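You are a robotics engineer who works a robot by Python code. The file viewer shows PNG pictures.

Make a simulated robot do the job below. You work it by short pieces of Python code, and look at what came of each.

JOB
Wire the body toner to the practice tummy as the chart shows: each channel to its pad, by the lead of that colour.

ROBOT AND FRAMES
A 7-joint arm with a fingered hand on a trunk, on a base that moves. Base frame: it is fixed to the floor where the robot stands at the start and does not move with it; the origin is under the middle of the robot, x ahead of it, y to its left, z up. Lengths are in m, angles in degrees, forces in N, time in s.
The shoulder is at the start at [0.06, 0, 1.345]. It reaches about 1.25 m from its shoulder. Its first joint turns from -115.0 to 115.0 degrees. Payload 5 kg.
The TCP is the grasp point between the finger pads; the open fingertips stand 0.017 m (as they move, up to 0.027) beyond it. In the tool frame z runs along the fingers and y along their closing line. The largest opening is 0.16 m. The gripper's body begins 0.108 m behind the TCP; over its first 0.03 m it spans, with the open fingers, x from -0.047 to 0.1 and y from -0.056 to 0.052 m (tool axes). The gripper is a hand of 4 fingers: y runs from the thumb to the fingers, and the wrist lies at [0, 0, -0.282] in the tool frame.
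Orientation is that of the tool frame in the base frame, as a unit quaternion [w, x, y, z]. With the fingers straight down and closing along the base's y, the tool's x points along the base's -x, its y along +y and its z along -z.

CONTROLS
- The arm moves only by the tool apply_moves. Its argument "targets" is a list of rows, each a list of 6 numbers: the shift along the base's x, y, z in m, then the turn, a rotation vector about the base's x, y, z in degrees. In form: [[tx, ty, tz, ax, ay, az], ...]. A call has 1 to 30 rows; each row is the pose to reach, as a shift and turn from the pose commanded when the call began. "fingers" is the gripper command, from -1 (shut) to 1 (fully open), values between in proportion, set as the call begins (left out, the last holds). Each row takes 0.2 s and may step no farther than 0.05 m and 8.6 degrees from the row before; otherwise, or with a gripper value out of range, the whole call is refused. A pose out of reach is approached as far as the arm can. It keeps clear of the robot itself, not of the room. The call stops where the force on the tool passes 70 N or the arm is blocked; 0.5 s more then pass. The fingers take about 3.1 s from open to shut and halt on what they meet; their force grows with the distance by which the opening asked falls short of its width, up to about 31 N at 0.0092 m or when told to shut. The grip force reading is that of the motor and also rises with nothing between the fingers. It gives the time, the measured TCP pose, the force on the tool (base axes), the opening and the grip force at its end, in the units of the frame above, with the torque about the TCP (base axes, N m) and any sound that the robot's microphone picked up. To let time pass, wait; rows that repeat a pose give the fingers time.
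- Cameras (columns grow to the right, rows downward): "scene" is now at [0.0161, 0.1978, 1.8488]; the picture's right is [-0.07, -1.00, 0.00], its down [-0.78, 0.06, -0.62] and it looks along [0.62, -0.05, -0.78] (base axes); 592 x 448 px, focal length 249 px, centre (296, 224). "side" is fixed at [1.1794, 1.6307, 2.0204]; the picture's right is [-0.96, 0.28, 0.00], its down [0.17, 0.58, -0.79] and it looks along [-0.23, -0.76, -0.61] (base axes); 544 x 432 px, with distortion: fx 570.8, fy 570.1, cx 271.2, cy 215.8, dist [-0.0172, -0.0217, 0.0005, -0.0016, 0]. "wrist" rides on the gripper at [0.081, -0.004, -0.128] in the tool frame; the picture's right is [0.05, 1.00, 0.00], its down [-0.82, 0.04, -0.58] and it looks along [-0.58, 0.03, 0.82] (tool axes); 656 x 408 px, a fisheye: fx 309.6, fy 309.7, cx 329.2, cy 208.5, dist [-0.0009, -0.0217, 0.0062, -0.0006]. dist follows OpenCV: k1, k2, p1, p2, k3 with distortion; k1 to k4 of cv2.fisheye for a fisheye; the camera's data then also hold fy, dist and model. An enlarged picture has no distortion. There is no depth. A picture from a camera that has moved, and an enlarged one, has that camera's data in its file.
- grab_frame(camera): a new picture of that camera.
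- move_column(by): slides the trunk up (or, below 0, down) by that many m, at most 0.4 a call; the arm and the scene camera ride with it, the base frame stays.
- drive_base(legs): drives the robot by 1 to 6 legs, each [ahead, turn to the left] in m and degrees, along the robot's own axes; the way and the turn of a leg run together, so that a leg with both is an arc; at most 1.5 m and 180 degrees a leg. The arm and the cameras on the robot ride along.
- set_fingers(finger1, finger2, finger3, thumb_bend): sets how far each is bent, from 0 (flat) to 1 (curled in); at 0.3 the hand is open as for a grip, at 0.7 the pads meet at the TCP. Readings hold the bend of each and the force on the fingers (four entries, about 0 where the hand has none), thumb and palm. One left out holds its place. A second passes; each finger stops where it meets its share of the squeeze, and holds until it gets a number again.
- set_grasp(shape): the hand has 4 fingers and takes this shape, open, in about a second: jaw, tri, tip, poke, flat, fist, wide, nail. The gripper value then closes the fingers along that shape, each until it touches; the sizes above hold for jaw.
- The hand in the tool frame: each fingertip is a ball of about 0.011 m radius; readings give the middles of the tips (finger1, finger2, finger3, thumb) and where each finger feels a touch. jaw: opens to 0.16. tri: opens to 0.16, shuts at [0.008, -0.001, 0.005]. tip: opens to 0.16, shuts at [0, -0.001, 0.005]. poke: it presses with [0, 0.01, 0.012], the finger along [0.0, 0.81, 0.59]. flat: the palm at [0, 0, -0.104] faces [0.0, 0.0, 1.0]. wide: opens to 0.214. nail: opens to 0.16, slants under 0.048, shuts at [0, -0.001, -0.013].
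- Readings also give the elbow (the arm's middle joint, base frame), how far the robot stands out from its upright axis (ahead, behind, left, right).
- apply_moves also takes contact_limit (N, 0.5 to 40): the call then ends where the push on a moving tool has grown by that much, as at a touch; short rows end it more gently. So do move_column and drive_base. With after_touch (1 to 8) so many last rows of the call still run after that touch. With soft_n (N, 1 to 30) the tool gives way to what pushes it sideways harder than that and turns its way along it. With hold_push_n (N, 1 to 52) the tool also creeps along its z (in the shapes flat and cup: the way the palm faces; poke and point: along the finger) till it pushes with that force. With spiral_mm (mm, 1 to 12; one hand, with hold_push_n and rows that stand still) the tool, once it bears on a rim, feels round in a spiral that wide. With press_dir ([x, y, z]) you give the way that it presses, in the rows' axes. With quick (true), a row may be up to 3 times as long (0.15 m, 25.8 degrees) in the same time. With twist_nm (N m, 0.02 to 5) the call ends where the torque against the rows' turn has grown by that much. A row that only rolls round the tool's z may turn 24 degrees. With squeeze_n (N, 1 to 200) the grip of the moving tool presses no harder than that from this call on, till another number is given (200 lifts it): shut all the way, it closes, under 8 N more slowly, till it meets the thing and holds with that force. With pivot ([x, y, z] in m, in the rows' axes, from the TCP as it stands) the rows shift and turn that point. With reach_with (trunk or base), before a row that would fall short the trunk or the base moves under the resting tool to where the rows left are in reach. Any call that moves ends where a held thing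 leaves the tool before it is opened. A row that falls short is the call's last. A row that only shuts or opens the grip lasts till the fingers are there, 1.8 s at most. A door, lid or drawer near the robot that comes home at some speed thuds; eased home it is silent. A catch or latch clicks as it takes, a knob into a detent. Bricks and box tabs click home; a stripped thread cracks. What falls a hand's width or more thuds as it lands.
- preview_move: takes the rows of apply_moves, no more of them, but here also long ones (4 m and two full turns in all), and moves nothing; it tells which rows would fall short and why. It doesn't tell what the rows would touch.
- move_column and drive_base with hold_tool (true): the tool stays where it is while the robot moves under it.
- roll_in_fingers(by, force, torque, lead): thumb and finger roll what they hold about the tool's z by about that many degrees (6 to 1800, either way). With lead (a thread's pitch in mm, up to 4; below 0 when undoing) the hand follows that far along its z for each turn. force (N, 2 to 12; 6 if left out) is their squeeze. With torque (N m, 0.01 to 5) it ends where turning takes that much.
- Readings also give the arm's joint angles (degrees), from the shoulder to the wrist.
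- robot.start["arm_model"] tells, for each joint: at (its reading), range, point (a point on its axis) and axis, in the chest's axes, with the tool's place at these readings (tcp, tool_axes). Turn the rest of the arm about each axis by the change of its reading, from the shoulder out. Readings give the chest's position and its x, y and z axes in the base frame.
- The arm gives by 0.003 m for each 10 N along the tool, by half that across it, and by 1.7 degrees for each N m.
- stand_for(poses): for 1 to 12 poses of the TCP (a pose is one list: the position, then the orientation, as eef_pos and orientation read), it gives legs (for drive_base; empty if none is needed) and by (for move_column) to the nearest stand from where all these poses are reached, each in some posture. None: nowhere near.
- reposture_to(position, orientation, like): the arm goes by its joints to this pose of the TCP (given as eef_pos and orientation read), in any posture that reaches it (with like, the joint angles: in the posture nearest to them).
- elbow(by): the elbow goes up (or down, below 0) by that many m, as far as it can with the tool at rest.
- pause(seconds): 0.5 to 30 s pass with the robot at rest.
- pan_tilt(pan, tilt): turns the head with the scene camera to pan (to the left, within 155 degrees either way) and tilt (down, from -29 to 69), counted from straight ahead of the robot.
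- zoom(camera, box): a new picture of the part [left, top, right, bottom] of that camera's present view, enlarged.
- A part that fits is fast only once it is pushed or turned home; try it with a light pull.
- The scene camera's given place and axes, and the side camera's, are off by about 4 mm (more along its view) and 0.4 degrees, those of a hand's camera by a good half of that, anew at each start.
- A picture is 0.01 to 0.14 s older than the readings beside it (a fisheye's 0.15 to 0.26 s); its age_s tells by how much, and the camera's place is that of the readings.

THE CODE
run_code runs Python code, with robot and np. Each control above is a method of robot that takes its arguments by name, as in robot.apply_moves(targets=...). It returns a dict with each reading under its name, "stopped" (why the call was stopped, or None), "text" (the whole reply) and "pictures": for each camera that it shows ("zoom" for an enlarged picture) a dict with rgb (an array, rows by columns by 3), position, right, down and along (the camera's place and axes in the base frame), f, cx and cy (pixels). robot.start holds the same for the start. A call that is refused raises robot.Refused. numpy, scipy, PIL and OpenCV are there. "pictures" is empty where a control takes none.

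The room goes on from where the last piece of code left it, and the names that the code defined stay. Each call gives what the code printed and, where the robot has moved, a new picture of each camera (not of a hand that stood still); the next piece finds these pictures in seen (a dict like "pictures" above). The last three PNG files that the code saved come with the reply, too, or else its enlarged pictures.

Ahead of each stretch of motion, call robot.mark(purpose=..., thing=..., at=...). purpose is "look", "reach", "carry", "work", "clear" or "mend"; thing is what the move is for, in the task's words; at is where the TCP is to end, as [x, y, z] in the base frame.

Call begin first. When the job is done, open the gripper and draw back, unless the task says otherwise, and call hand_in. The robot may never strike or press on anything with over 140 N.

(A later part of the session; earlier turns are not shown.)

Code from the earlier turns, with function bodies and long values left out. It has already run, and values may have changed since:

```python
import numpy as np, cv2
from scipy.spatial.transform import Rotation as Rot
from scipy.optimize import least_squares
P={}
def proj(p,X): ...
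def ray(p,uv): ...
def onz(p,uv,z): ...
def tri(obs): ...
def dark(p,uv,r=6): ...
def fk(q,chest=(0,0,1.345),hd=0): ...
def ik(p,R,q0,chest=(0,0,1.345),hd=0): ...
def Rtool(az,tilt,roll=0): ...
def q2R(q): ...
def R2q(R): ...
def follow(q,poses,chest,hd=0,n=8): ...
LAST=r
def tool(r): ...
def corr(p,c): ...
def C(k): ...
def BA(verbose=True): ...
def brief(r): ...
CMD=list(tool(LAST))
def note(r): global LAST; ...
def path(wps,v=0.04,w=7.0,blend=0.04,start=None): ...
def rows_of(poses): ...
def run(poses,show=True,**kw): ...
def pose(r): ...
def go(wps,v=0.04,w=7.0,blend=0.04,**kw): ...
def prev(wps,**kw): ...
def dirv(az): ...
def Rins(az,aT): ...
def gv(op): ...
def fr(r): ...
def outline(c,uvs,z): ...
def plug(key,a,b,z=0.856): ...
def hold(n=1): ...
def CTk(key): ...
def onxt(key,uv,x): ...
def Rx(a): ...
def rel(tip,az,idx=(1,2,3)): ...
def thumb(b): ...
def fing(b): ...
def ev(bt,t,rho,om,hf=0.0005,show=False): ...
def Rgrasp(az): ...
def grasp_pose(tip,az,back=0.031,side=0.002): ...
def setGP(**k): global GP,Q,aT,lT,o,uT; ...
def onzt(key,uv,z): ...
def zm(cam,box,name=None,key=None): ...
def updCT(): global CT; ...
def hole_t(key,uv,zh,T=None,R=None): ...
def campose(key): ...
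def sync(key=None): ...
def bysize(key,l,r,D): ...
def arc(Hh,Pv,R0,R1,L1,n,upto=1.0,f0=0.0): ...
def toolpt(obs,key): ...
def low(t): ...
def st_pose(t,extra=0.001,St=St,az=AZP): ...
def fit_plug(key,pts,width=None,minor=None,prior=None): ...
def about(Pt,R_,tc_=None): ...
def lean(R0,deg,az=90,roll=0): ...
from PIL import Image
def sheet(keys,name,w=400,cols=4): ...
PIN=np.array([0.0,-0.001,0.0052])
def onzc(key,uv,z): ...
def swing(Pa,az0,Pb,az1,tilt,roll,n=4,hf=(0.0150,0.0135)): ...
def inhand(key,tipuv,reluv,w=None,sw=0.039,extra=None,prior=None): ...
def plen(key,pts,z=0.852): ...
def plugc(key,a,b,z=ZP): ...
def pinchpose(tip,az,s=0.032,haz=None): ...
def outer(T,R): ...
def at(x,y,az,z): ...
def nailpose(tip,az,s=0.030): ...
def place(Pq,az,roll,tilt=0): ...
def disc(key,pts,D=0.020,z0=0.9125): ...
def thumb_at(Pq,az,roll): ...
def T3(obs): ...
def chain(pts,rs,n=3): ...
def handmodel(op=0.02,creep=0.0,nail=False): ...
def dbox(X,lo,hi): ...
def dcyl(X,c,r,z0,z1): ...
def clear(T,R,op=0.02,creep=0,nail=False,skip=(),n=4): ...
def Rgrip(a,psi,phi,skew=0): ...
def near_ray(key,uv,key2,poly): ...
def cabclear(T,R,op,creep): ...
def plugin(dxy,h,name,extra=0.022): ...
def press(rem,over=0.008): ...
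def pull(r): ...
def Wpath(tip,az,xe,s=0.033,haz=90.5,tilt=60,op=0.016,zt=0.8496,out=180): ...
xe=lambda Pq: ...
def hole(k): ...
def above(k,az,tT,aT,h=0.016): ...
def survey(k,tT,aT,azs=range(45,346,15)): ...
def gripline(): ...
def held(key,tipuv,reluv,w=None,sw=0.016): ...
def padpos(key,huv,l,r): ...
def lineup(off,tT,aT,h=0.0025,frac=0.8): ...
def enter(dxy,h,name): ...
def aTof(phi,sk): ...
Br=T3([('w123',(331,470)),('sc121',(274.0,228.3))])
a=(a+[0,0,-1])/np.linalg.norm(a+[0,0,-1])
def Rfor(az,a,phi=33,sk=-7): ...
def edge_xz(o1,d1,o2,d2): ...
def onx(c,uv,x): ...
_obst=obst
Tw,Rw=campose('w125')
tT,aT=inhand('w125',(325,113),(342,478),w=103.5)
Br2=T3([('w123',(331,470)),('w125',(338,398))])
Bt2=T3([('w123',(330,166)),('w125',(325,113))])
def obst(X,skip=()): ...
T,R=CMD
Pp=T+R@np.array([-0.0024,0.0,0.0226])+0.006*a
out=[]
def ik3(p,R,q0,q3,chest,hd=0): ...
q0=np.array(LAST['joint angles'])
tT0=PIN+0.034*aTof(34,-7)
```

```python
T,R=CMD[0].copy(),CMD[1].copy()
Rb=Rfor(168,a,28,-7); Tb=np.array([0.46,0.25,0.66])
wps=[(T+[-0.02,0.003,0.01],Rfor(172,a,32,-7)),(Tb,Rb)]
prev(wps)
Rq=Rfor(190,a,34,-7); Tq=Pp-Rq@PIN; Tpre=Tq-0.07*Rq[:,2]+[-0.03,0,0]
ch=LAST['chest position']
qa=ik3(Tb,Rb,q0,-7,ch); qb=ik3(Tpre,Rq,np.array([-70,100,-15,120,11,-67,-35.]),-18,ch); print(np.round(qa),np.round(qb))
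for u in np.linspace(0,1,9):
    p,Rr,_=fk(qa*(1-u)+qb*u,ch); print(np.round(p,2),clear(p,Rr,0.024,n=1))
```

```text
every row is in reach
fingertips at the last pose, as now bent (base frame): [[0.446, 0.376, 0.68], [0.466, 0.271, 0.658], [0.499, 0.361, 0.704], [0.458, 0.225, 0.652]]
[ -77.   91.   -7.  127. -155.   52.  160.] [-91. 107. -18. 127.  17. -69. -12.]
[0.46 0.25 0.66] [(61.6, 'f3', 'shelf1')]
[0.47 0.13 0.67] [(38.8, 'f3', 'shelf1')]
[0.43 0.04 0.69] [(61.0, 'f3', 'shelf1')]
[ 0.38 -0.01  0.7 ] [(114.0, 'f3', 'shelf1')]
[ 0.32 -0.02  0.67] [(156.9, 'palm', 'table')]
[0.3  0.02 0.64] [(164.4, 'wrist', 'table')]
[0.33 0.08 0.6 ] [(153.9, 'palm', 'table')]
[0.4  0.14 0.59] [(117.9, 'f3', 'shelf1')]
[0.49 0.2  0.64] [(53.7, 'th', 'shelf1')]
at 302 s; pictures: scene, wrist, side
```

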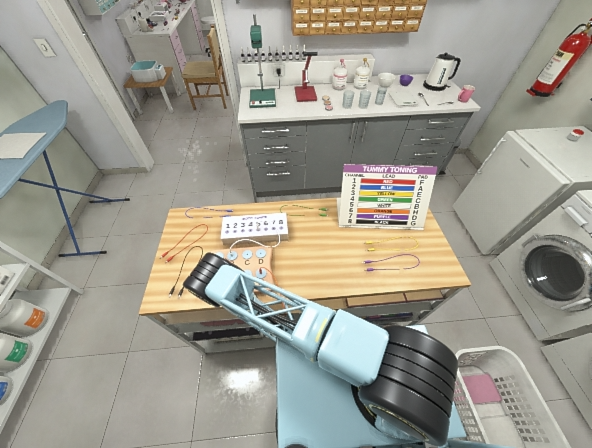

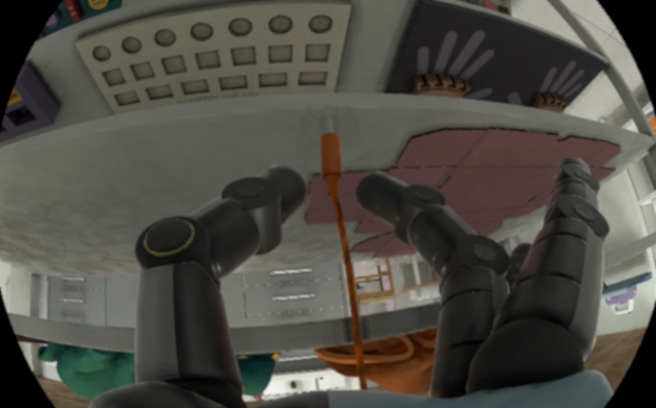

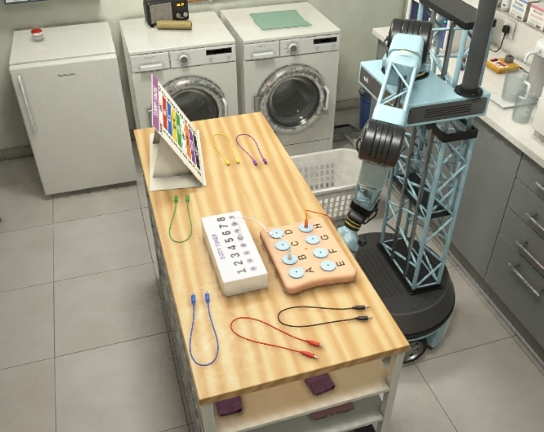

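```python
for phi,az,sk in ((42,176,-3),(42,174,-3),(44,173,-3),(44,171,-3),(42,175,0),(44,172,0),(46,170,-3)):
    Rq=Rfor(az,a,phi,sk); Tq=Pp-Rq@PIN
    t=robot.preview_move(targets=rows_of(path([(Tq,Rq)],v=0.008,w=3)))['text']
    print(phi,az,sk,clear(Tq,Rq,0.02,n=1),clear(Tq,Rq,0.008,0.5,n=1),[np.round(ik3(Tq,Rq,q0,q3,(0.1567,0.0015,zc))[[0,1,4]]) for zc,q3 in ((1.3415,-10),(1.26,-8))],t[:80].replace('\n',' '))
```

```text
42 176 -3 [(2.3, 'f3', 'shelf1')] [(3.2, 'f3', 'shelf1')] [array([ -72.,  104., -144.]), array([ -67.,   95., -146.])] would fall short: row 3 (row 3: the arm would meet the robot's body; short by 0.
42 174 -3 [(0.0, 'f3', 'shelf1')] [(0.8, 'f3', 'shelf1')] [array([ -73.,  103., -142.]), array([ -68.,   94., -145.])] would fall short: row 4 (row 4: the arm would meet the robot's body; short by 0.
44 173 -3 [(0.8, 'f3', 'shelf1')] [(1.9, 'f3', 'shelf1')] [array([ -75.,  104., -139.]), array([ -70.,   95., -141.])] would fall short: row 4 (row 4: the arm would meet the robot's body; short by 0.
44 171 -3 [(-0.9, 'f3', 'shelf1')] [(-0.2, 'f3', 'shelf1')] [array([ -75.,  104., -137.]), array([ -70.,   95., -140.])] would fall short: row 5 (row 5: the arm would meet the robot's body; short by 0.
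42 175 0 [(1.1, 'f3', 'shelf1')] [(2.6, 'f3', 'shelf1')] [array([ -74.,  102., -138.]), array([ -69.,   93., -141.])] would fall short: row 4 (row 4: the arm would meet the robot's body; short by 0.
44 172 0 [(-0.4, 'f3', 'shelf1')] [(1.4, 'f3', 'shelf1')] [array([ -76.,  103., -133.]), array([ -71.,   94., -136.])] would fall short: row 6 (row 6: the arm would meet the robot's body; short by 0.
46 170 -3 [(-0.1, 'f3', 'shelf1')] [(0.9, 'f3', 'shelf1')] [array([ -77.,  104., -133.]), array([ -72.,   95., -136.])] would fall short: row 5 (row 5: the arm would meet the robot's body; short by 0.
at 302 s; pictures: scene, wrist, side
```

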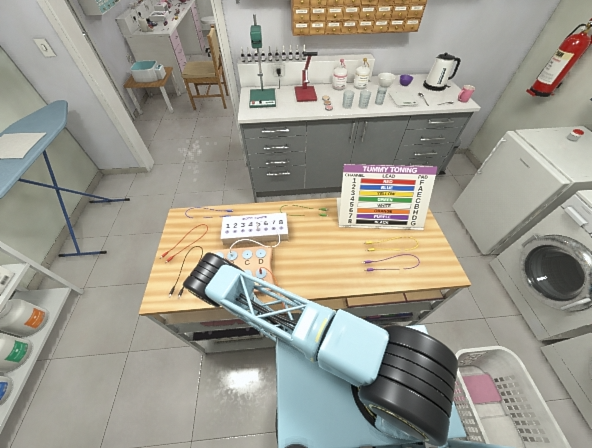

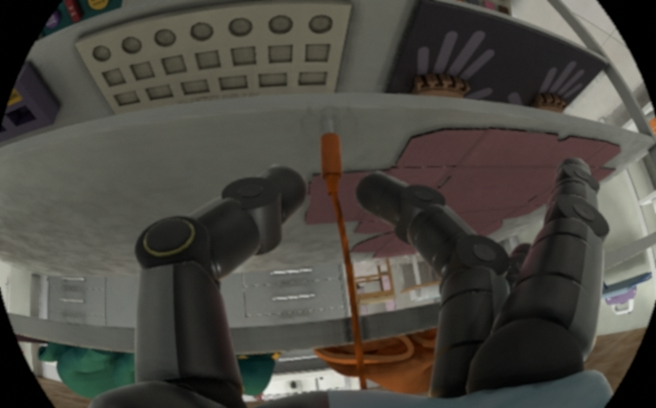

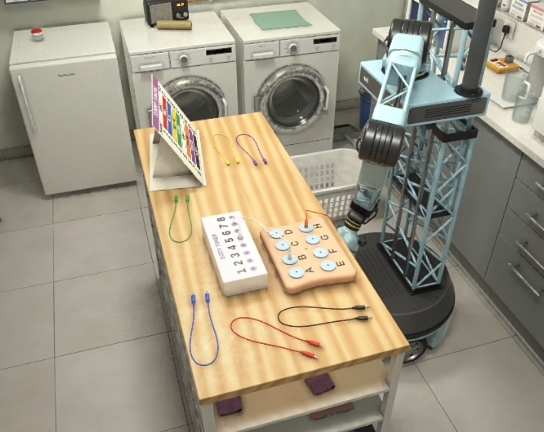

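```python
Rq=Rfor(184,a,40,-2); Tq=Pp-Rq@PIN
print(clear(Tq,Rq,0.02,n=2),np.round(ik3(Tq,Rq,q0,-8,(0.1567,0.0015,1.24))))
Tpre=Tq-0.03*Rq[:,2]+[-0.003,0,0.006]
prev([(Tpre,Rq)],v=0.008,w=3)
r=go([(Tpre,Rq)],v=0.008,w=3)
r=note(robot.move_column(by=-0.10,hold_tool=True)); brief(r); print(r['chest position'],np.array(r['eef_pos'])-CMD[0])
prev([(Tq,Rq)],v=0.008,w=3)
zm('wrist',[270,100,390,230],'a.png','w127')
```

```text
[(11.3, 'f3', 'shelf1'), (28.6, 'th', 'shelf2')] [ -63.   92.   -8.  127. -154.   67.  134.]
would fall short: row 4 (row 4: the arm would meet the robot's body; short by 0.004 m and 2.0 degrees; another posture of the arm reaches the last pose; with reach_with the robot looks for a place from which the rows are in reach)
fingertips at the last pose, as now bent (base frame): [[0.493, 0.337, 0.611], [0.539, 0.238, 0.606], [0.541, 0.336, 0.646], [0.542, 0.191, 0.604]]
t 303.8 stop: None | pos [0.5384, 0.2148, 0.6083] F [-1.2, 0.1, 0.5]  Tq [0.0, 0.0, 0.0]
   bend [0.01, 0.64, 0.03, 0.64] ff [0.0, 0.0, 0.0, 0.0, 0.1, 0.0] q [-52.6, 100.0, -0.3, 118.6, -153.8, 72.6, 122.8]
   > joints allow a turn about the tool's z of: [80.0, 0.0]
t 305.9 stop: None | pos [0.5379, 0.216, 0.6094] F [0.4, -0.6, -0.4]  Tq [0.01, 0.02, 0.0]
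   bend [0.01, 0.64, 0.03, 0.64] ff [0.1, 0.0, 0.0, 0.0, 0.0, 0.1] q [-52.6, 89.8, -0.3, 131.0, -154.2, 74.7, 123.9]
[0.1578, 0.0012, 1.2432] [ 0.0007 -0.0003  0.0006]
every row is in reach
fingertips at the last pose, as now bent (base frame): [[0.516, 0.34, 0.582], [0.562, 0.241, 0.578], [0.564, 0.339, 0.618], [0.565, 0.195, 0.575]]
at 306 s; pictures: scene, wrist, side, a.png
```

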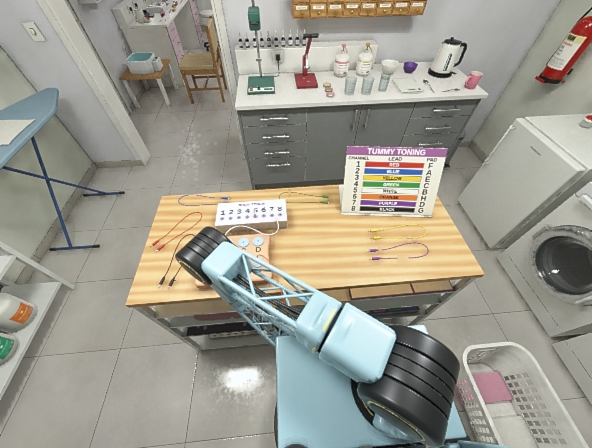

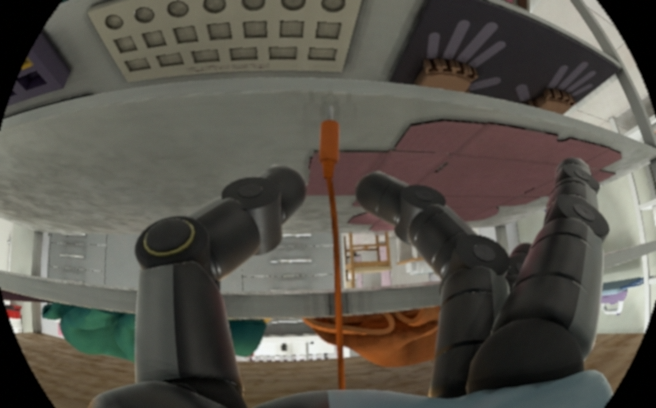

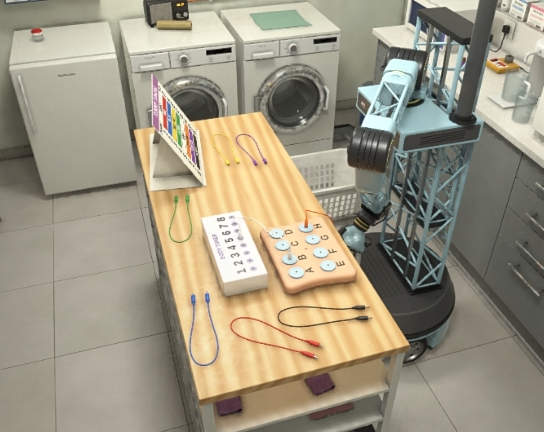

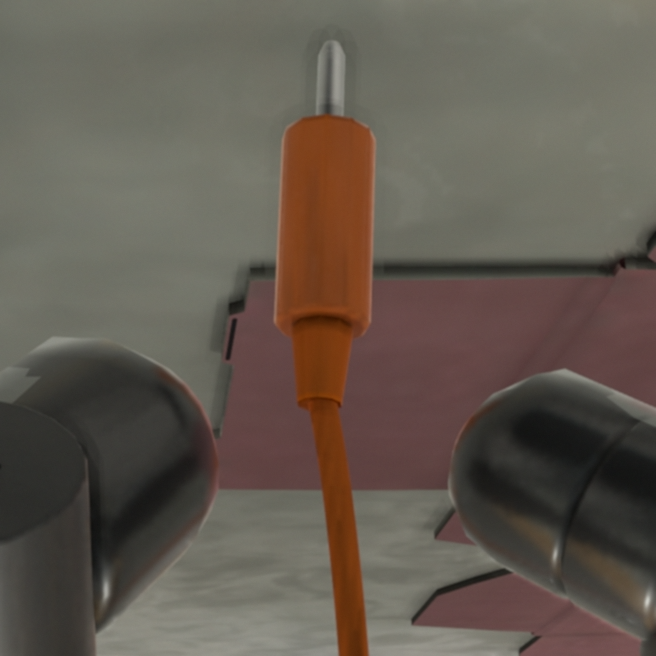

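```python
Tw,Rw=campose('w127'); T,R=CMD[0].copy(),CMD[1].copy()
X1=T3([('w127',(323,325)),('sc121',(274.0,228.3))]); X2=T3([('w127',(323,325)),('w123',(331,470)),('w125',(338,398)),('sc121',(274.0,228.3))])
tT,aT=inhand('w127',(332,42),(319,403),w=98)
print(Rw.T@(X1-Tw),Rw.T@(X2-Tw),tT-0.04*aT)
Xr=(Rw.T@(X2-Tw)*2+tT-0.04*aT)/3
sh=Xr+0.006*(R.T@a)-PIN; print(sh)
T2=T+R@sh
r=go([(T2,R)],v=0.012,w=3,fingers=gv(0.018)); fr(r)
zm('wrist',[270,110,390,240],'a.png','w128')
```

```text
[0.5662 0.2193 0.5784] [0.0004 0.0004]
[0.5659 0.22   0.5795] [0.001  0.0005 0.0015 0.0011]
tip [ 0.0377 -0.0023  0.0253] phi 103.4 skew -1.2 res [ 0. -0.  0. -0. -0.]
s 32.0  off: y -0.6, toward the camera side -28.3 mm
[-0.0031 -0.0016  0.0429] [-0.0035 -0.0008  0.0419] [-0.0012 -0.0015  0.0346]
[ 0.0011 -0.0002  0.0389]
t 307.4 stop: None | pos [0.5624, 0.2194, 0.5789] F [-0.4, -0.8, 0.2]  Tq [0.05, 0.0, 0.0]
   bend [0.01, 0.66, 0.01, 0.66] ff [0.1, 0.0, 0.0, 0.1, 0.0, 0.0] q [-51.1, 91.9, -1.6, 126.0, -155.8, 72.0, 122.6]
   > joints allow a turn about the tool's z of: [80.0, -80.0]
307.4 tip op 0.0177 bend [0.01, 0.66, 0.01, 0.66] tips [[0.0295, 0.1236, -0.0135], [-0.0004, 0.019, 0.0058], [-0.0304, 0.1238, -0.014], [0.0002, -0.0203, 0.0042]] ff [0.1, 0.0, 0.0, 0.1, 0.0, 0.0]
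at 307 s; pictures: scene, wrist, side, a.png
```

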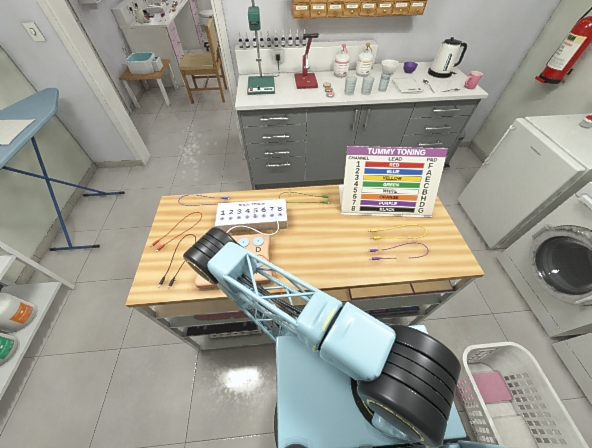

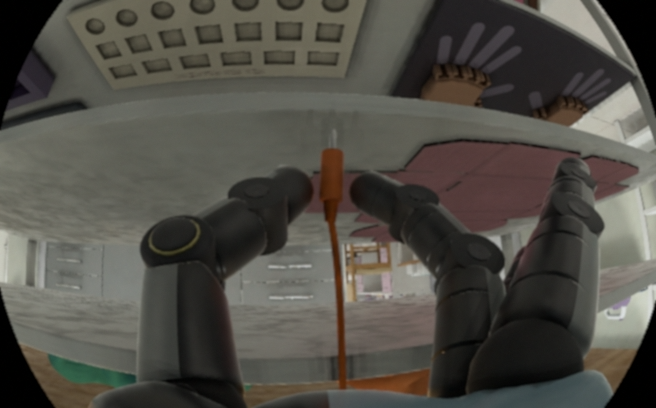

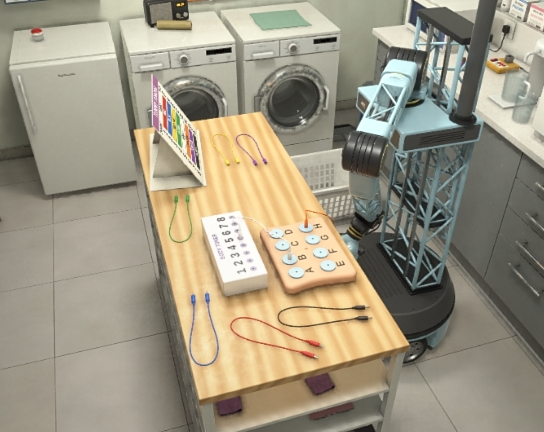

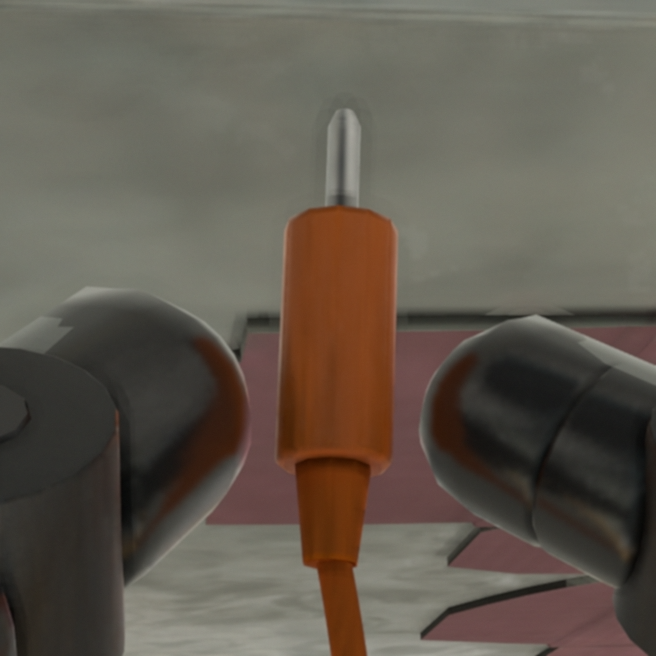

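```python
tT,aT=inhand('w128',(344,110),(331,561),w=116)
def para(k1,uv1,T1,k2,uv2,T2,R):
    """same orientation, known shift: point in the second tool frame"""
    o1,d1=ray(CTk(k1),uv1); o2,d2=ray(CTk(k2),uv2); o1=o1+R.T@(T1-T2)
    t=np.linalg.lstsq(np.stack([d1,-d2],1),o2-o1,rcond=None)[0]; return o2+t[1]*d2
Xp=para('w127',(323,325),T,'w128',(334,464),T2,R); print(Xp,tT-0.04*aT)
Tw,Rw=campose('w128'); print(Rw.T@(T3([('w128',(334,464)),('sc121',(274.0,228.3))])-Tw))
```

```text
tip [ 0.0232 -0.0002  0.0298] phi 41.0 skew -0.3 res [ 0.  0. -0. -0. -0.]
s 33.8  off: y 1.0, toward the camera side 1.4 mm
[ 0.0015 -0.0002 -0.0069] [-0.003   0.     -0.0004]
[0.5659 0.2196 0.5794] [0.0007 0.0007]
[-0.0042 -0.0006  0.0014]
at 307 s; pictures: none, as the robot has not moved
```

```python
T,R=CMD[0].copy(),CMD[1].copy()
r=run([(T,R)],fingers=-1,squeeze_n=16); fr(r)
zm('wrist',[270,110,390,240],'a.png','w129')
tT0=np.array([0.0226,-0.0005,0.0305]); aT0=aTof(41,-0.5)
for az6 in (225,250):
    Ti,Ri=above(6,az6,tT0,aT0)
    for mid in ([(np.array([0.49,0.235,0.65]),Rins(175,aTof(36,-2))),(np.array([0.47,0.30,0.86]),Rins(168,aTof(30,-4))),(np.array([0.56,0.27,1.02]),Rins(170,aTof(25,-2))),(np.array([0.78,0.24,1.03]),Rins(215,aTof(35,0)))],):
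        wps=mid+[(Ti+[-0.01,-0.005,0.03],Ri),(Ti,Ri)]
        prev(wps)
follow(np.array(LAST['joint angles']),[(i,p,Rr) for i,(p,Rr) in enumerate(wps)],LAST['chest position'])
```

```text
t 308.7 stop: None | pos [0.5623, 0.2196, 0.5788] F [0.5, 0.1, 0.6] [0.27, 0.12, 0.21] Tq [0.0, 0.01, -0.02]
   bend [0.12, 0.69, 0.15, 0.68] ff [0.0, 14.6, 0.0, 0.0, 14.7, 0.0] q [-51.1, 91.9, -1.6, 126.0, -155.8, 72.0, 122.6]
   > touch: [-, [0.001, 0.0064, 0.0041], -, [0.0017, -0.005, 0.0031]]
   > joints allow a turn about the tool's z of: [80.0, -80.0]
308.7 tip op 0.0078 bend [0.12, 0.69, 0.15, 0.68] tips [[0.0299, 0.1122, -0.0058], [0.0004, 0.0146, 0.0059], [-0.0303, 0.107, -0.0009], [-0.0003, -0.0152, 0.0033]] ff [0.0, 14.6, 0.0, 0.0, 14.7, 0.0]
would fall short: row 9, 10, 11, 12, 13, 14, 15, 16, 17, 18 (row 9: joint 4 at its end (1 is at the shoulder); short by 0.023 m and 1.0 degrees; another posture of the arm reaches the last pose; with reach_with the robot looks for a place from which the rows are in reach)
fingertips at the last pose, as now bent (base frame): [[0.789, 0.343, 0.953], [0.88, 0.294, 0.963], [0.827, 0.372, 0.99], [0.899, 0.272, 0.965]]
would fall short: row 9, 10, 11, 12, 13, 14, 15, 16, 17, 18 (row 9: joint 4 at its end (1 is at the shoulder); short by 0.025 m and 1.0 degrees; another posture of the arm reaches the last pose; with reach_with the robot looks for a place from which the rows are in reach)
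fingertips at the last pose, as now bent (base frame): [[0.773, 0.295, 0.953], [0.876, 0.289, 0.963], [0.795, 0.338, 0.99], [0.903, 0.278, 0.965]]
0 [ -54.   83.    8.  135. -140.   68.  122.] err 0.0 elbow [0.51 0.41 1.27]
1 [ -36.   54.   34.  147. -116.   61.   99.] err 2.5 elbow [0.55 0.27 1.51]
2 [  7.  37.  67. 147. -93.  54.  55.] err 0.0 elbow [ 0.53 -0.    1.63]
3 [  28.   39.   56.  134. -128.   23.   10.] err 0.0 elbow [ 0.53 -0.13  1.61]
4 [  23.   49.   43.  112. -147.  -12.   -9.] err 0.0 elbow [ 0.6  -0.13  1.54]
5 [  22.   53.   42.  110. -147.  -11.  -10.] err 0.0 elbow [ 0.62 -0.13  1.52]
at 309 s; pictures: scene, wrist, side, a.png
```

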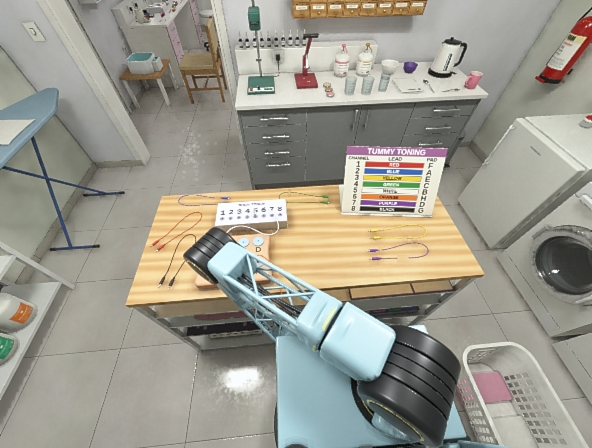

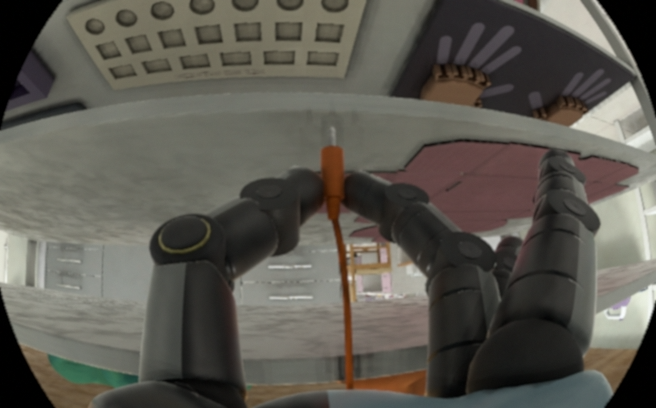

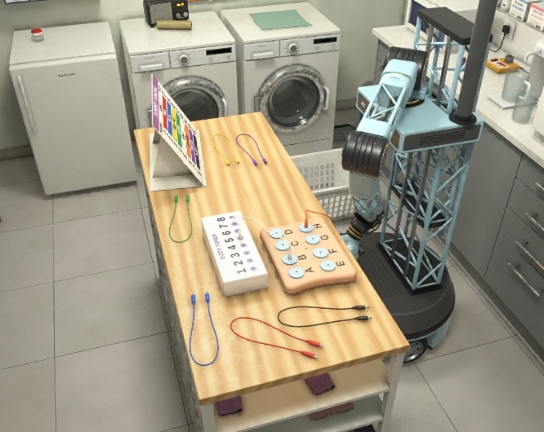

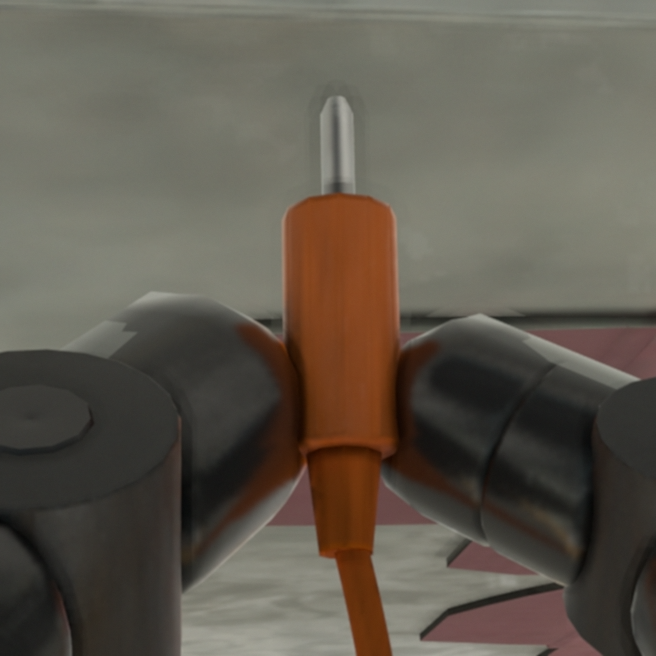

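```python
tT,aT=held('w129',(337,97),(346,549),w=112)
for az6 in (225,250):
    Ti,Ri=above(6,az6,tT,aT)
    for mid in ([(np.array([0.495,0.23,0.64]),Rins(178,aTof(34,-2))),(np.array([0.48,0.26,0.84]),Rins(172,aTof(12,-2))),(np.array([0.52,0.25,1.01]),Rins(175,aTof(3,0))),(np.array([0.76,0.22,1.04]),Rins(205,aTof(15,0)))],
                [(np.array([0.495,0.23,0.64]),Rins(178,aTof(34,-2))),(np.array([0.48,0.27,0.84]),Rins(172,aTof(14,4))),(np.array([0.52,0.27,1.01]),Rins(175,aTof(0,8))),(np.array([0.76,0.22,1.04]),Rins(205,aTof(8,0)))]):
        wps=mid+[(Ti+[-0.01,-0.005,0.03],Ri),(Ti,Ri)]
        prev(wps); print(min(clear(p,Rr,0.008,1,n=1)[0] for p,Rr in path(wps)))
follow(np.array(LAST['joint angles']),[(i,p,Rr) for i,(p,Rr) in enumerate(wps)],LAST['chest position'])
zm('side',[195,185,345,305],'c.png','sd129')
zm('scene',[200,185,320,265],'b.png','sc129')
```

```text
tip [ 0.0247 -0.001   0.0297] phi 40.5 skew -2.9 s 35.0 res [0.  0.1] G [0.002  0.0007 0.0031]
would fall short: row 8, 9, 10, 11 (row 8: joint 4 at its end (1 is at the shoulder); short by 0.031 m and 3.0 degrees; another posture of the arm reaches the last pose; with reach_with the robot looks for a place from which the rows are in reach)
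fingertips at the last pose, as now bent (base frame): [[0.789, 0.34, 0.959], [0.882, 0.295, 0.965], [0.827, 0.371, 0.995], [0.902, 0.274, 0.965]]
(7.7, 'f2', 'plug5')
every row is in reach
fingertips at the last pose, as now bent (base frame): [[0.789, 0.34, 0.959], [0.882, 0.295, 0.965], [0.827, 0.371, 0.995], [0.902, 0.274, 0.965]]
(7.7, 'f2', 'plug5')
would fall short: row 8, 9, 10, 11 (row 8: joint 4 at its end (1 is at the shoulder); short by 0.031 m and 3.0 degrees; another posture of the arm reaches the last pose; with reach_with the robot looks for a place from which the rows are in reach)
fingertips at the last pose, as now bent (base frame): [[0.774, 0.293, 0.959], [0.878, 0.291, 0.965], [0.796, 0.336, 0.995], [0.905, 0.28, 0.965]]
(10.6, 'f3', 'shelf1')
every row is in reach
fingertips at the last pose, as now bent (base frame): [[0.774, 0.293, 0.959], [0.878, 0.291, 0.965], [0.796, 0.336, 0.995], [0.905, 0.28, 0.965]]
(10.6, 'f3', 'shelf1')
0 [ -53.   83.    6.  135. -146.   67.  122.] err 0.0 elbow [0.52 0.4  1.26]
1 [ -56.   44.    1.  144. -123.   18.   99.] err 0.0 elbow [0.43 0.31 1.58]
2 [ -91.   31.  -53.  137. -146.  -35.  106.] err 0.0 elbow [0.25 0.28 1.66]
3 [ -52.   30.  -36.  121. -144.  -31.   55.] err 0.0 elbow [0.41 0.2  1.66]
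4 [  -4.   41.    6.  109. -107.  -35.  -37.] err 0.0 elbow [0.58 0.03 1.59]
5 [  -4.   45.    7.  107. -106.  -34.  -39.] err 0.0 elbow [0.6  0.03 1.57]
at 309 s; pictures: scene, wrist, side, c.png, b.png
```

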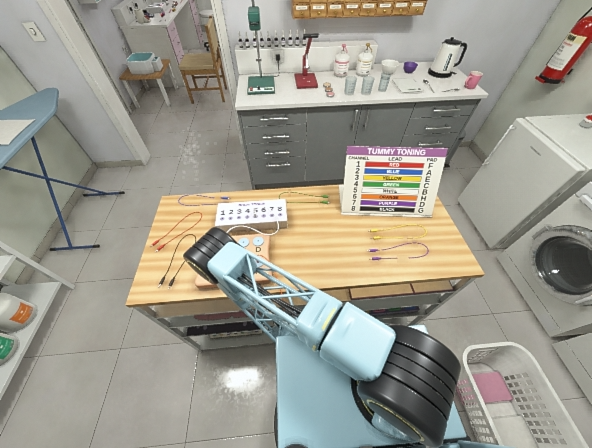

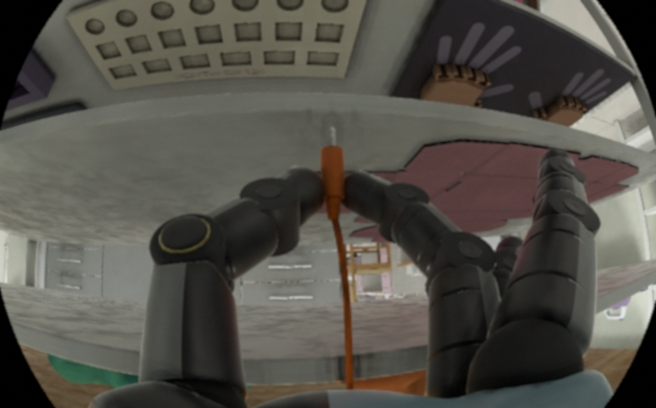

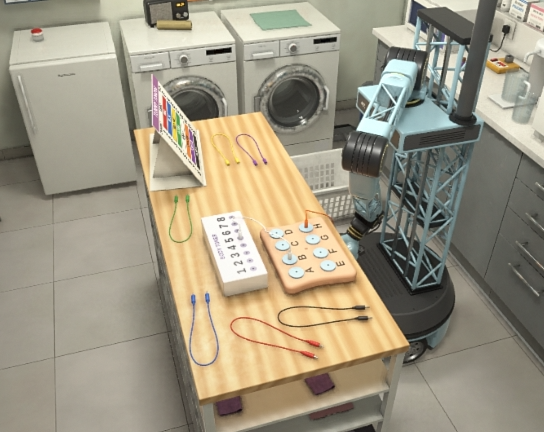

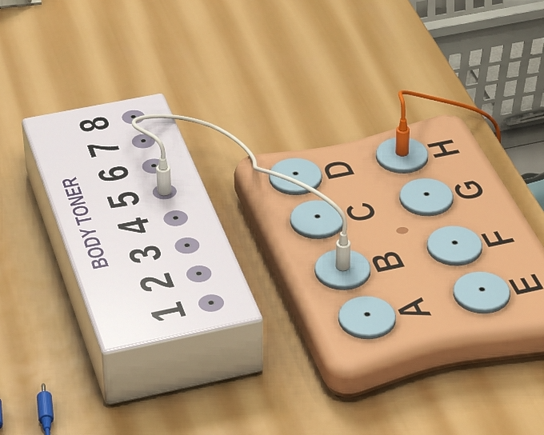

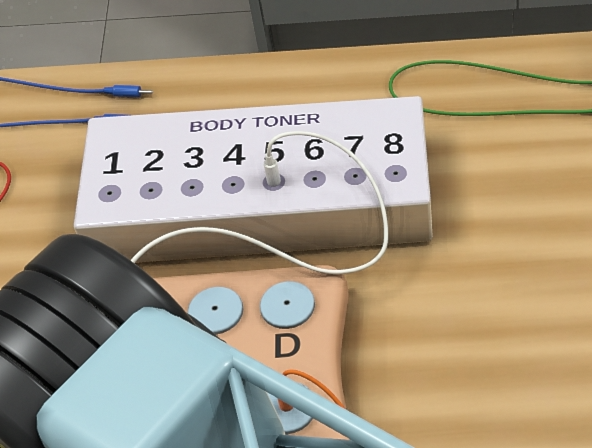

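```python
sdp=[(163,160),(160,143),(148,130),(136,124),(140,118),(165,116),(200,121),(230,135),(250,152),(256,167),(275,172),(305,184),(330,202),(343,220),(344,235)]
def cable3d(key,pts,key2,poly,zr=(0.85,1.05)):
    out=[]
    pl=np.concatenate([np.linspace(poly[i],poly[i+1],20) for i in range(len(poly)-1)])
    for uv in pts:
        o,d=ray(C(key),uv); zs_=np.linspace(*zr,400); X=o+((zs_-o[2])/d[2])[:,None]*d
        U=proj(C(key2),X); e=np.linalg.norm(U[:,None]-pl[None],axis=2).min(1)
        m=[i for i in range(1,len(e)-1) if e[i]<=e[i-1] and e[i]<=e[i+1] and e[i]<3]
        m=[i for j,i in enumerate(m) if j==0 or i-m[j-1]>12]
        print(uv,[np.round(X[i],3).tolist() for i in m]); out.append([X[i] for i in m])
    return out
_=cable3d('sc129',[(275,138),(300,133),(330,143),(357,163),(376,192),(387,230),(370,263),(335,272),(290,258),(240,237),(195,229),(155,240)],'sd129',sdp)
```

```text
(275, 138) [[0.892, 0.313, 0.965], [0.876, 0.31, 0.982]]
(300, 133) [[0.898, 0.292, 0.963], [0.892, 0.291, 0.97]]
(330, 143) [[0.898, 0.267, 0.948]]
(357, 163) [[0.891, 0.246, 0.928], [0.884, 0.245, 0.935]]
(376, 192) [[0.876, 0.231, 0.904], [0.863, 0.23, 0.92]]
(387, 230) [[0.833, 0.223, 0.904]]
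(370, 263) [[0.807, 0.239, 0.892]]
(335, 272) [[0.798, 0.269, 0.895]]
(290, 258) [[0.804, 0.305, 0.911]]
(240, 237) [[0.809, 0.344, 0.937]]
(195, 229) [[0.805, 0.377, 0.957]]
(155, 240) [[0.79, 0.406, 0.965]]
at 309 s; pictures: none, as the robot has not moved
```

```python
Ti,Ri=above(6,255,tT,aT,h=0.014)
mid=[(np.array([0.495,0.23,0.64]),Rins(178,aTof(34,-2))),(np.array([0.48,0.27,0.84]),Rins(172,aTof(14,4))),(np.array([0.52,0.27,1.02]),Rins(175,aTof(0,8))),(np.array([0.76,0.22,1.07]),Rins(210,aTof(10,0)))]
wps=mid+[(Ti+[0.048,-0.005,0.075],Ri),(Ti+[0.048,0,0.003],Ri),(Ti,Ri)]
prev(wps); ps=path(wps,v=0.034,w=6,blend=0.018); print(len(ps),min(clear(p,Rr,0.008,1,n=1)[0] for p,Rr in ps))
robot.mark(purpose='carry',thing='orange lead plug to channel 6',at=[float(x) for x in Ti])
r=go(wps[:5],v=0.034,w=6,blend=0.04); fr(r)
zm('side',[175,150,345,305],'c.png','sd130')
```

```text
every row is in reach
fingertips at the last pose, as now bent (base frame): [[0.774, 0.282, 0.957], [0.877, 0.29, 0.963], [0.792, 0.328, 0.993], [0.905, 0.281, 0.963]]
36 (10.7, 'f3', 'shelf1')
t 317.2 stop: None | pos [0.9363, 0.2782, 1.041] F [-0.3, 0.9, -0.4]  Tq [0.0, -0.01, -0.03]
   bend [0.27, 0.69, 0.19, 0.68] ff [0.1, 14.3, 0.0, 0.0, 14.1, 0.0] q [-15.6, 43.0, -10.1, 97.5, -112.5, -49.9, -28.1]
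   > touch: [-, [0.0018, 0.0056, 0.004], -, [0.0008, -0.0058, 0.0027]]
   > joints allow a turn about the tool's z of: [200.0, -170.0]
317.2 tip op 0.0071 bend [0.27, 0.69, 0.19, 0.68] tips [[0.0301, 0.0942, 0.0044], [0.0003, 0.0133, 0.006], [-0.0298, 0.1016, 0.0018], [0.0006, -0.0156, 0.0039]] ff [0.1, 14.3, 0.0, 0.0, 14.1, 0.0]
at 317 s; pictures: scene, wrist, side, c.png
```

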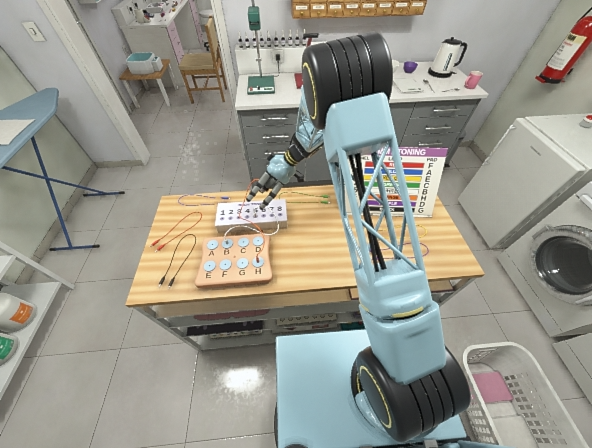

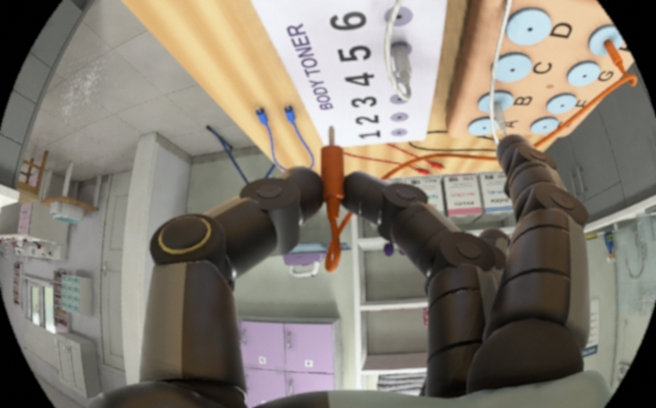

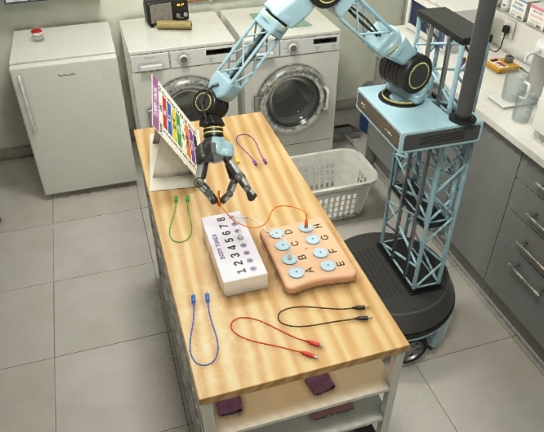

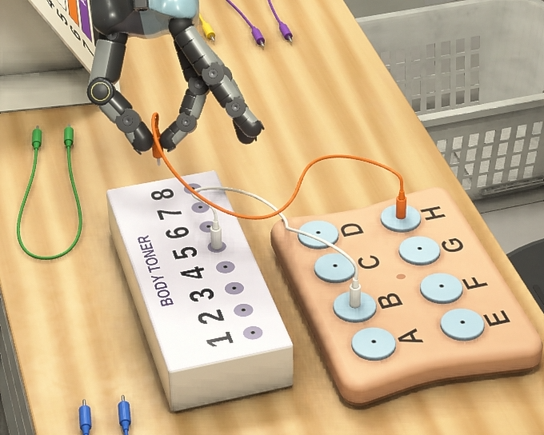

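```python
r=go(wps[5:],v=0.014,w=4,blend=0.012,squeeze_n=24); fr(r)
zm('wrist',[270,80,390,240],'a.png','w131')
zm('side',[195,180,315,280],'c.png','sd131')
```

```text
t 320.0 stop: None | pos [0.8909, 0.2833, 0.9656] F [-0.3, 0.7, 0.5]  Tq [0.01, -0.02, -0.02]
   bend [0.28, 0.69, 0.17, 0.68] ff [0.1, 10.4, 0.0, 0.0, 10.2, 0.0] q [-14.1, 46.0, -6.3, 104.8, -104.0, -43.9, -40.5]
   > touch: [-, [0.0019, 0.006, 0.0035], -, [0.0011, -0.0063, 0.0035]]
   > joints allow a turn about the tool's z of: [210.0, -170.0]
320.0 tip op 0.0069 bend [0.28, 0.69, 0.17, 0.68] tips [[0.0292, 0.094, 0.0056], [0.0003, 0.0133, 0.006], [-0.0301, 0.1055, 0.0003], [0.0004, -0.0158, 0.0039]] ff [0.1, 10.4, 0.0, 0.0, 10.2, 0.0]
at 320 s; pictures: scene, wrist, side, a.png, c.png
```

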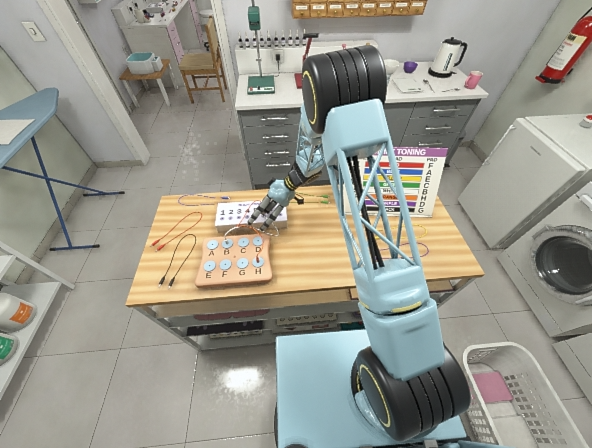

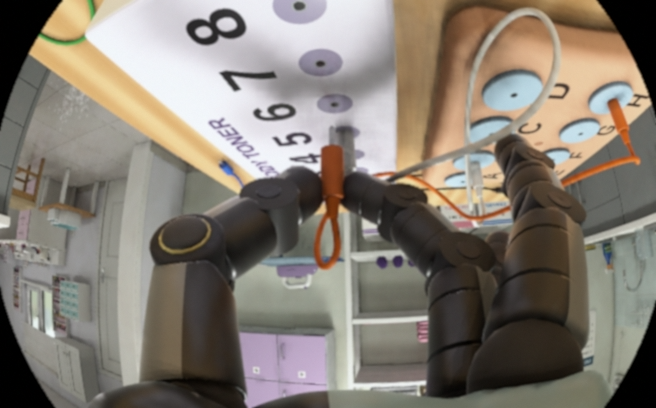

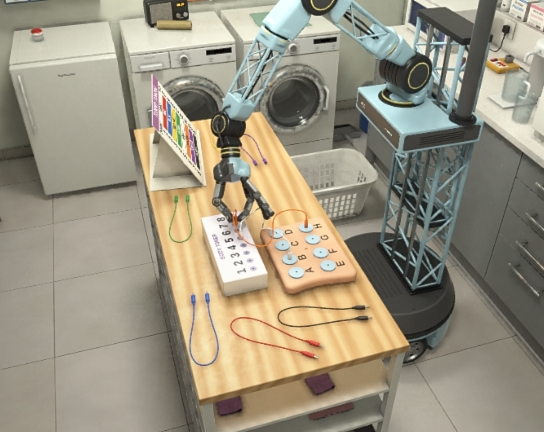

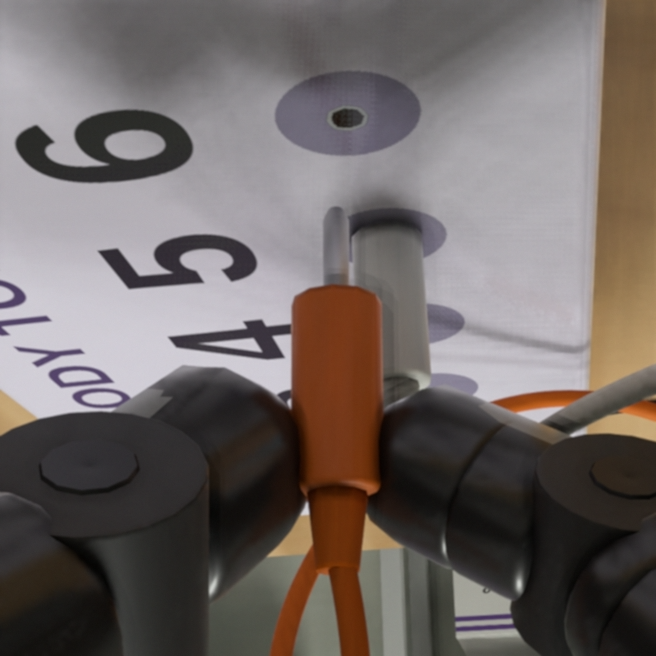

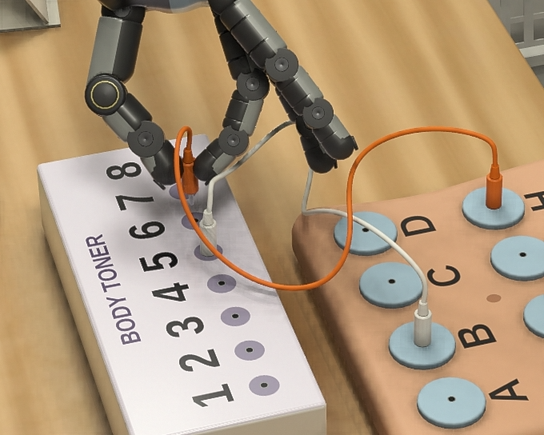

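```python
tT,aT=held('w131',(336,208),(338,566),w=89)
T,R=CMD
d,res=disc('w131',[(275,118),(421,108),(350,71),(346,155),(297,85),(400,142)],z0=0.913); print(d,res)
print('tip',T+R@tT,R@aT,'hole',onzc('w131',(346,118),d[2]),onzc('w131',(346,118),0.9132))
off=T+R@tT-onzc('w131',(346,118),(d[2]*2+0.9132)/3); print(off)
r=lineup(off,tT,aT,h=0.003); fr(r)
zm('wrist',[300,95,365,160],'a.png','w132')
```

```text
tip [ 0.0251 -0.0009  0.0301] phi 40.2 skew -2.1 s 35.7 res [0.  0.1] G [ 0.0021 -0.0001  0.0028]
[0.8863 0.2837 0.9131] [ 0.15  0.04 -0.05 -0.15 -0.07  0.07]
tip [0.8884 0.2844 0.9266] [-0.0121  0.0073 -0.9999] hole [0.8867 0.2842 0.9131] [0.8867 0.2841 0.9132]
[0.0017 0.0002 0.0135]
t 321.1 stop: None | pos [0.8871, 0.2826, 0.9549] F [0.4, 0.3, -0.2]  Tq [0.02, 0.04, 0.01]
   bend [0.28, 0.69, 0.17, 0.68] ff [0.0, 10.2, 0.0, 0.0, 10.2, 0.0] q [-13.8, 46.7, -5.8, 105.2, -102.6, -43.1, -42.5]
   > touch: [-, [0.0015, 0.0056, 0.0036], -, [0.0013, -0.0065, 0.0033]]
   > joints allow a turn about the tool's z of: [210.0, -170.0]
321.1 tip op 0.0069 bend [0.28, 0.69, 0.17, 0.68] tips [[0.0292, 0.094, 0.0056], [0.0003, 0.0133, 0.006], [-0.0301, 0.1055, 0.0003], [0.0004, -0.0158, 0.0039]] ff [0.0, 10.2, 0.0, 0.0, 10.2, 0.0]
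at 321 s; pictures: scene, wrist, side, a.png
```

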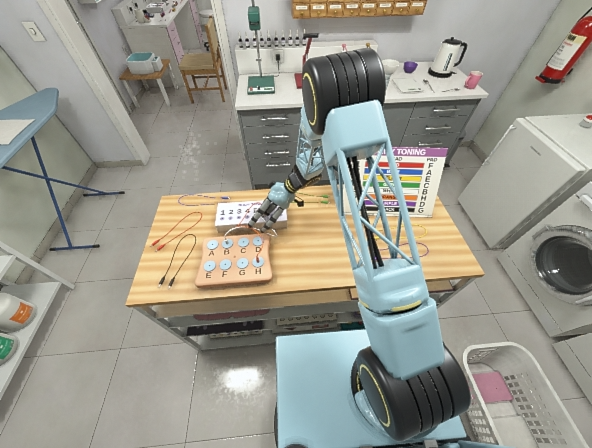

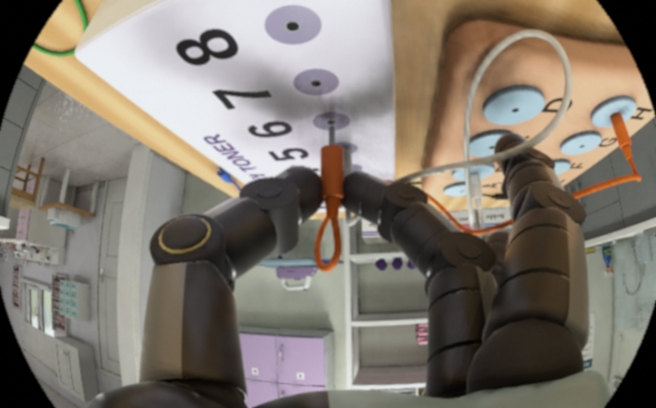

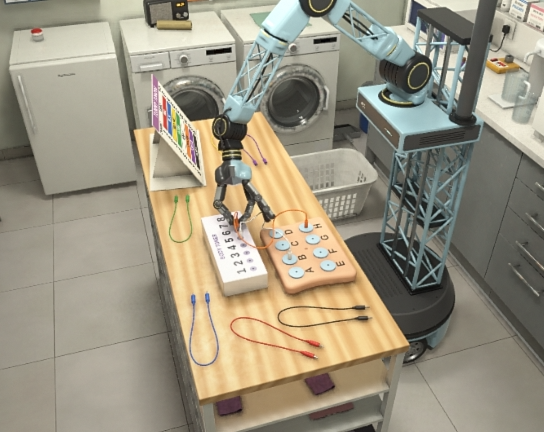

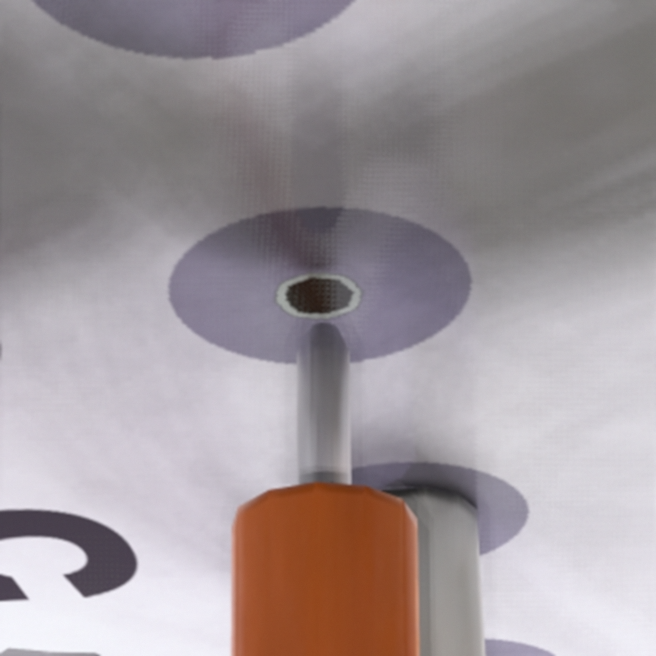

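```python
def enh(key,box,name,sig=2):
    im=P[key]['rgb'].astype(np.float32)[box[1]:box[3],box[0]:box[2]].mean(2)
    g=cv2.GaussianBlur(im,(0,0),sig); g=g-cv2.GaussianBlur(im,(0,0),25)
    g=np.clip(128+g*9,0,255).astype(np.uint8); Image.fromarray(g).resize((g.shape[1]*3,g.shape[0]*3),Image.BICUBIC).save(name)
enh('w132',(220,150,420,380),'a.png')
enh('w68',(220,170,420,400),'b.png')
T,R=CMD
print(disc('w132',[(169,290),(471,282),(320,207),(240,355),(420,341),(215,232),(430,233)],z0=0.913),T+R@tT)
```

```text
(array([0.8872, 0.2849, 0.9131]), array([ 0.02,  0.19,  0.05,  0.13, -0.23, -0.14, -0.03])) [0.8867 0.2842 0.9162]
at 321 s; pictures: a.png, b.png
```

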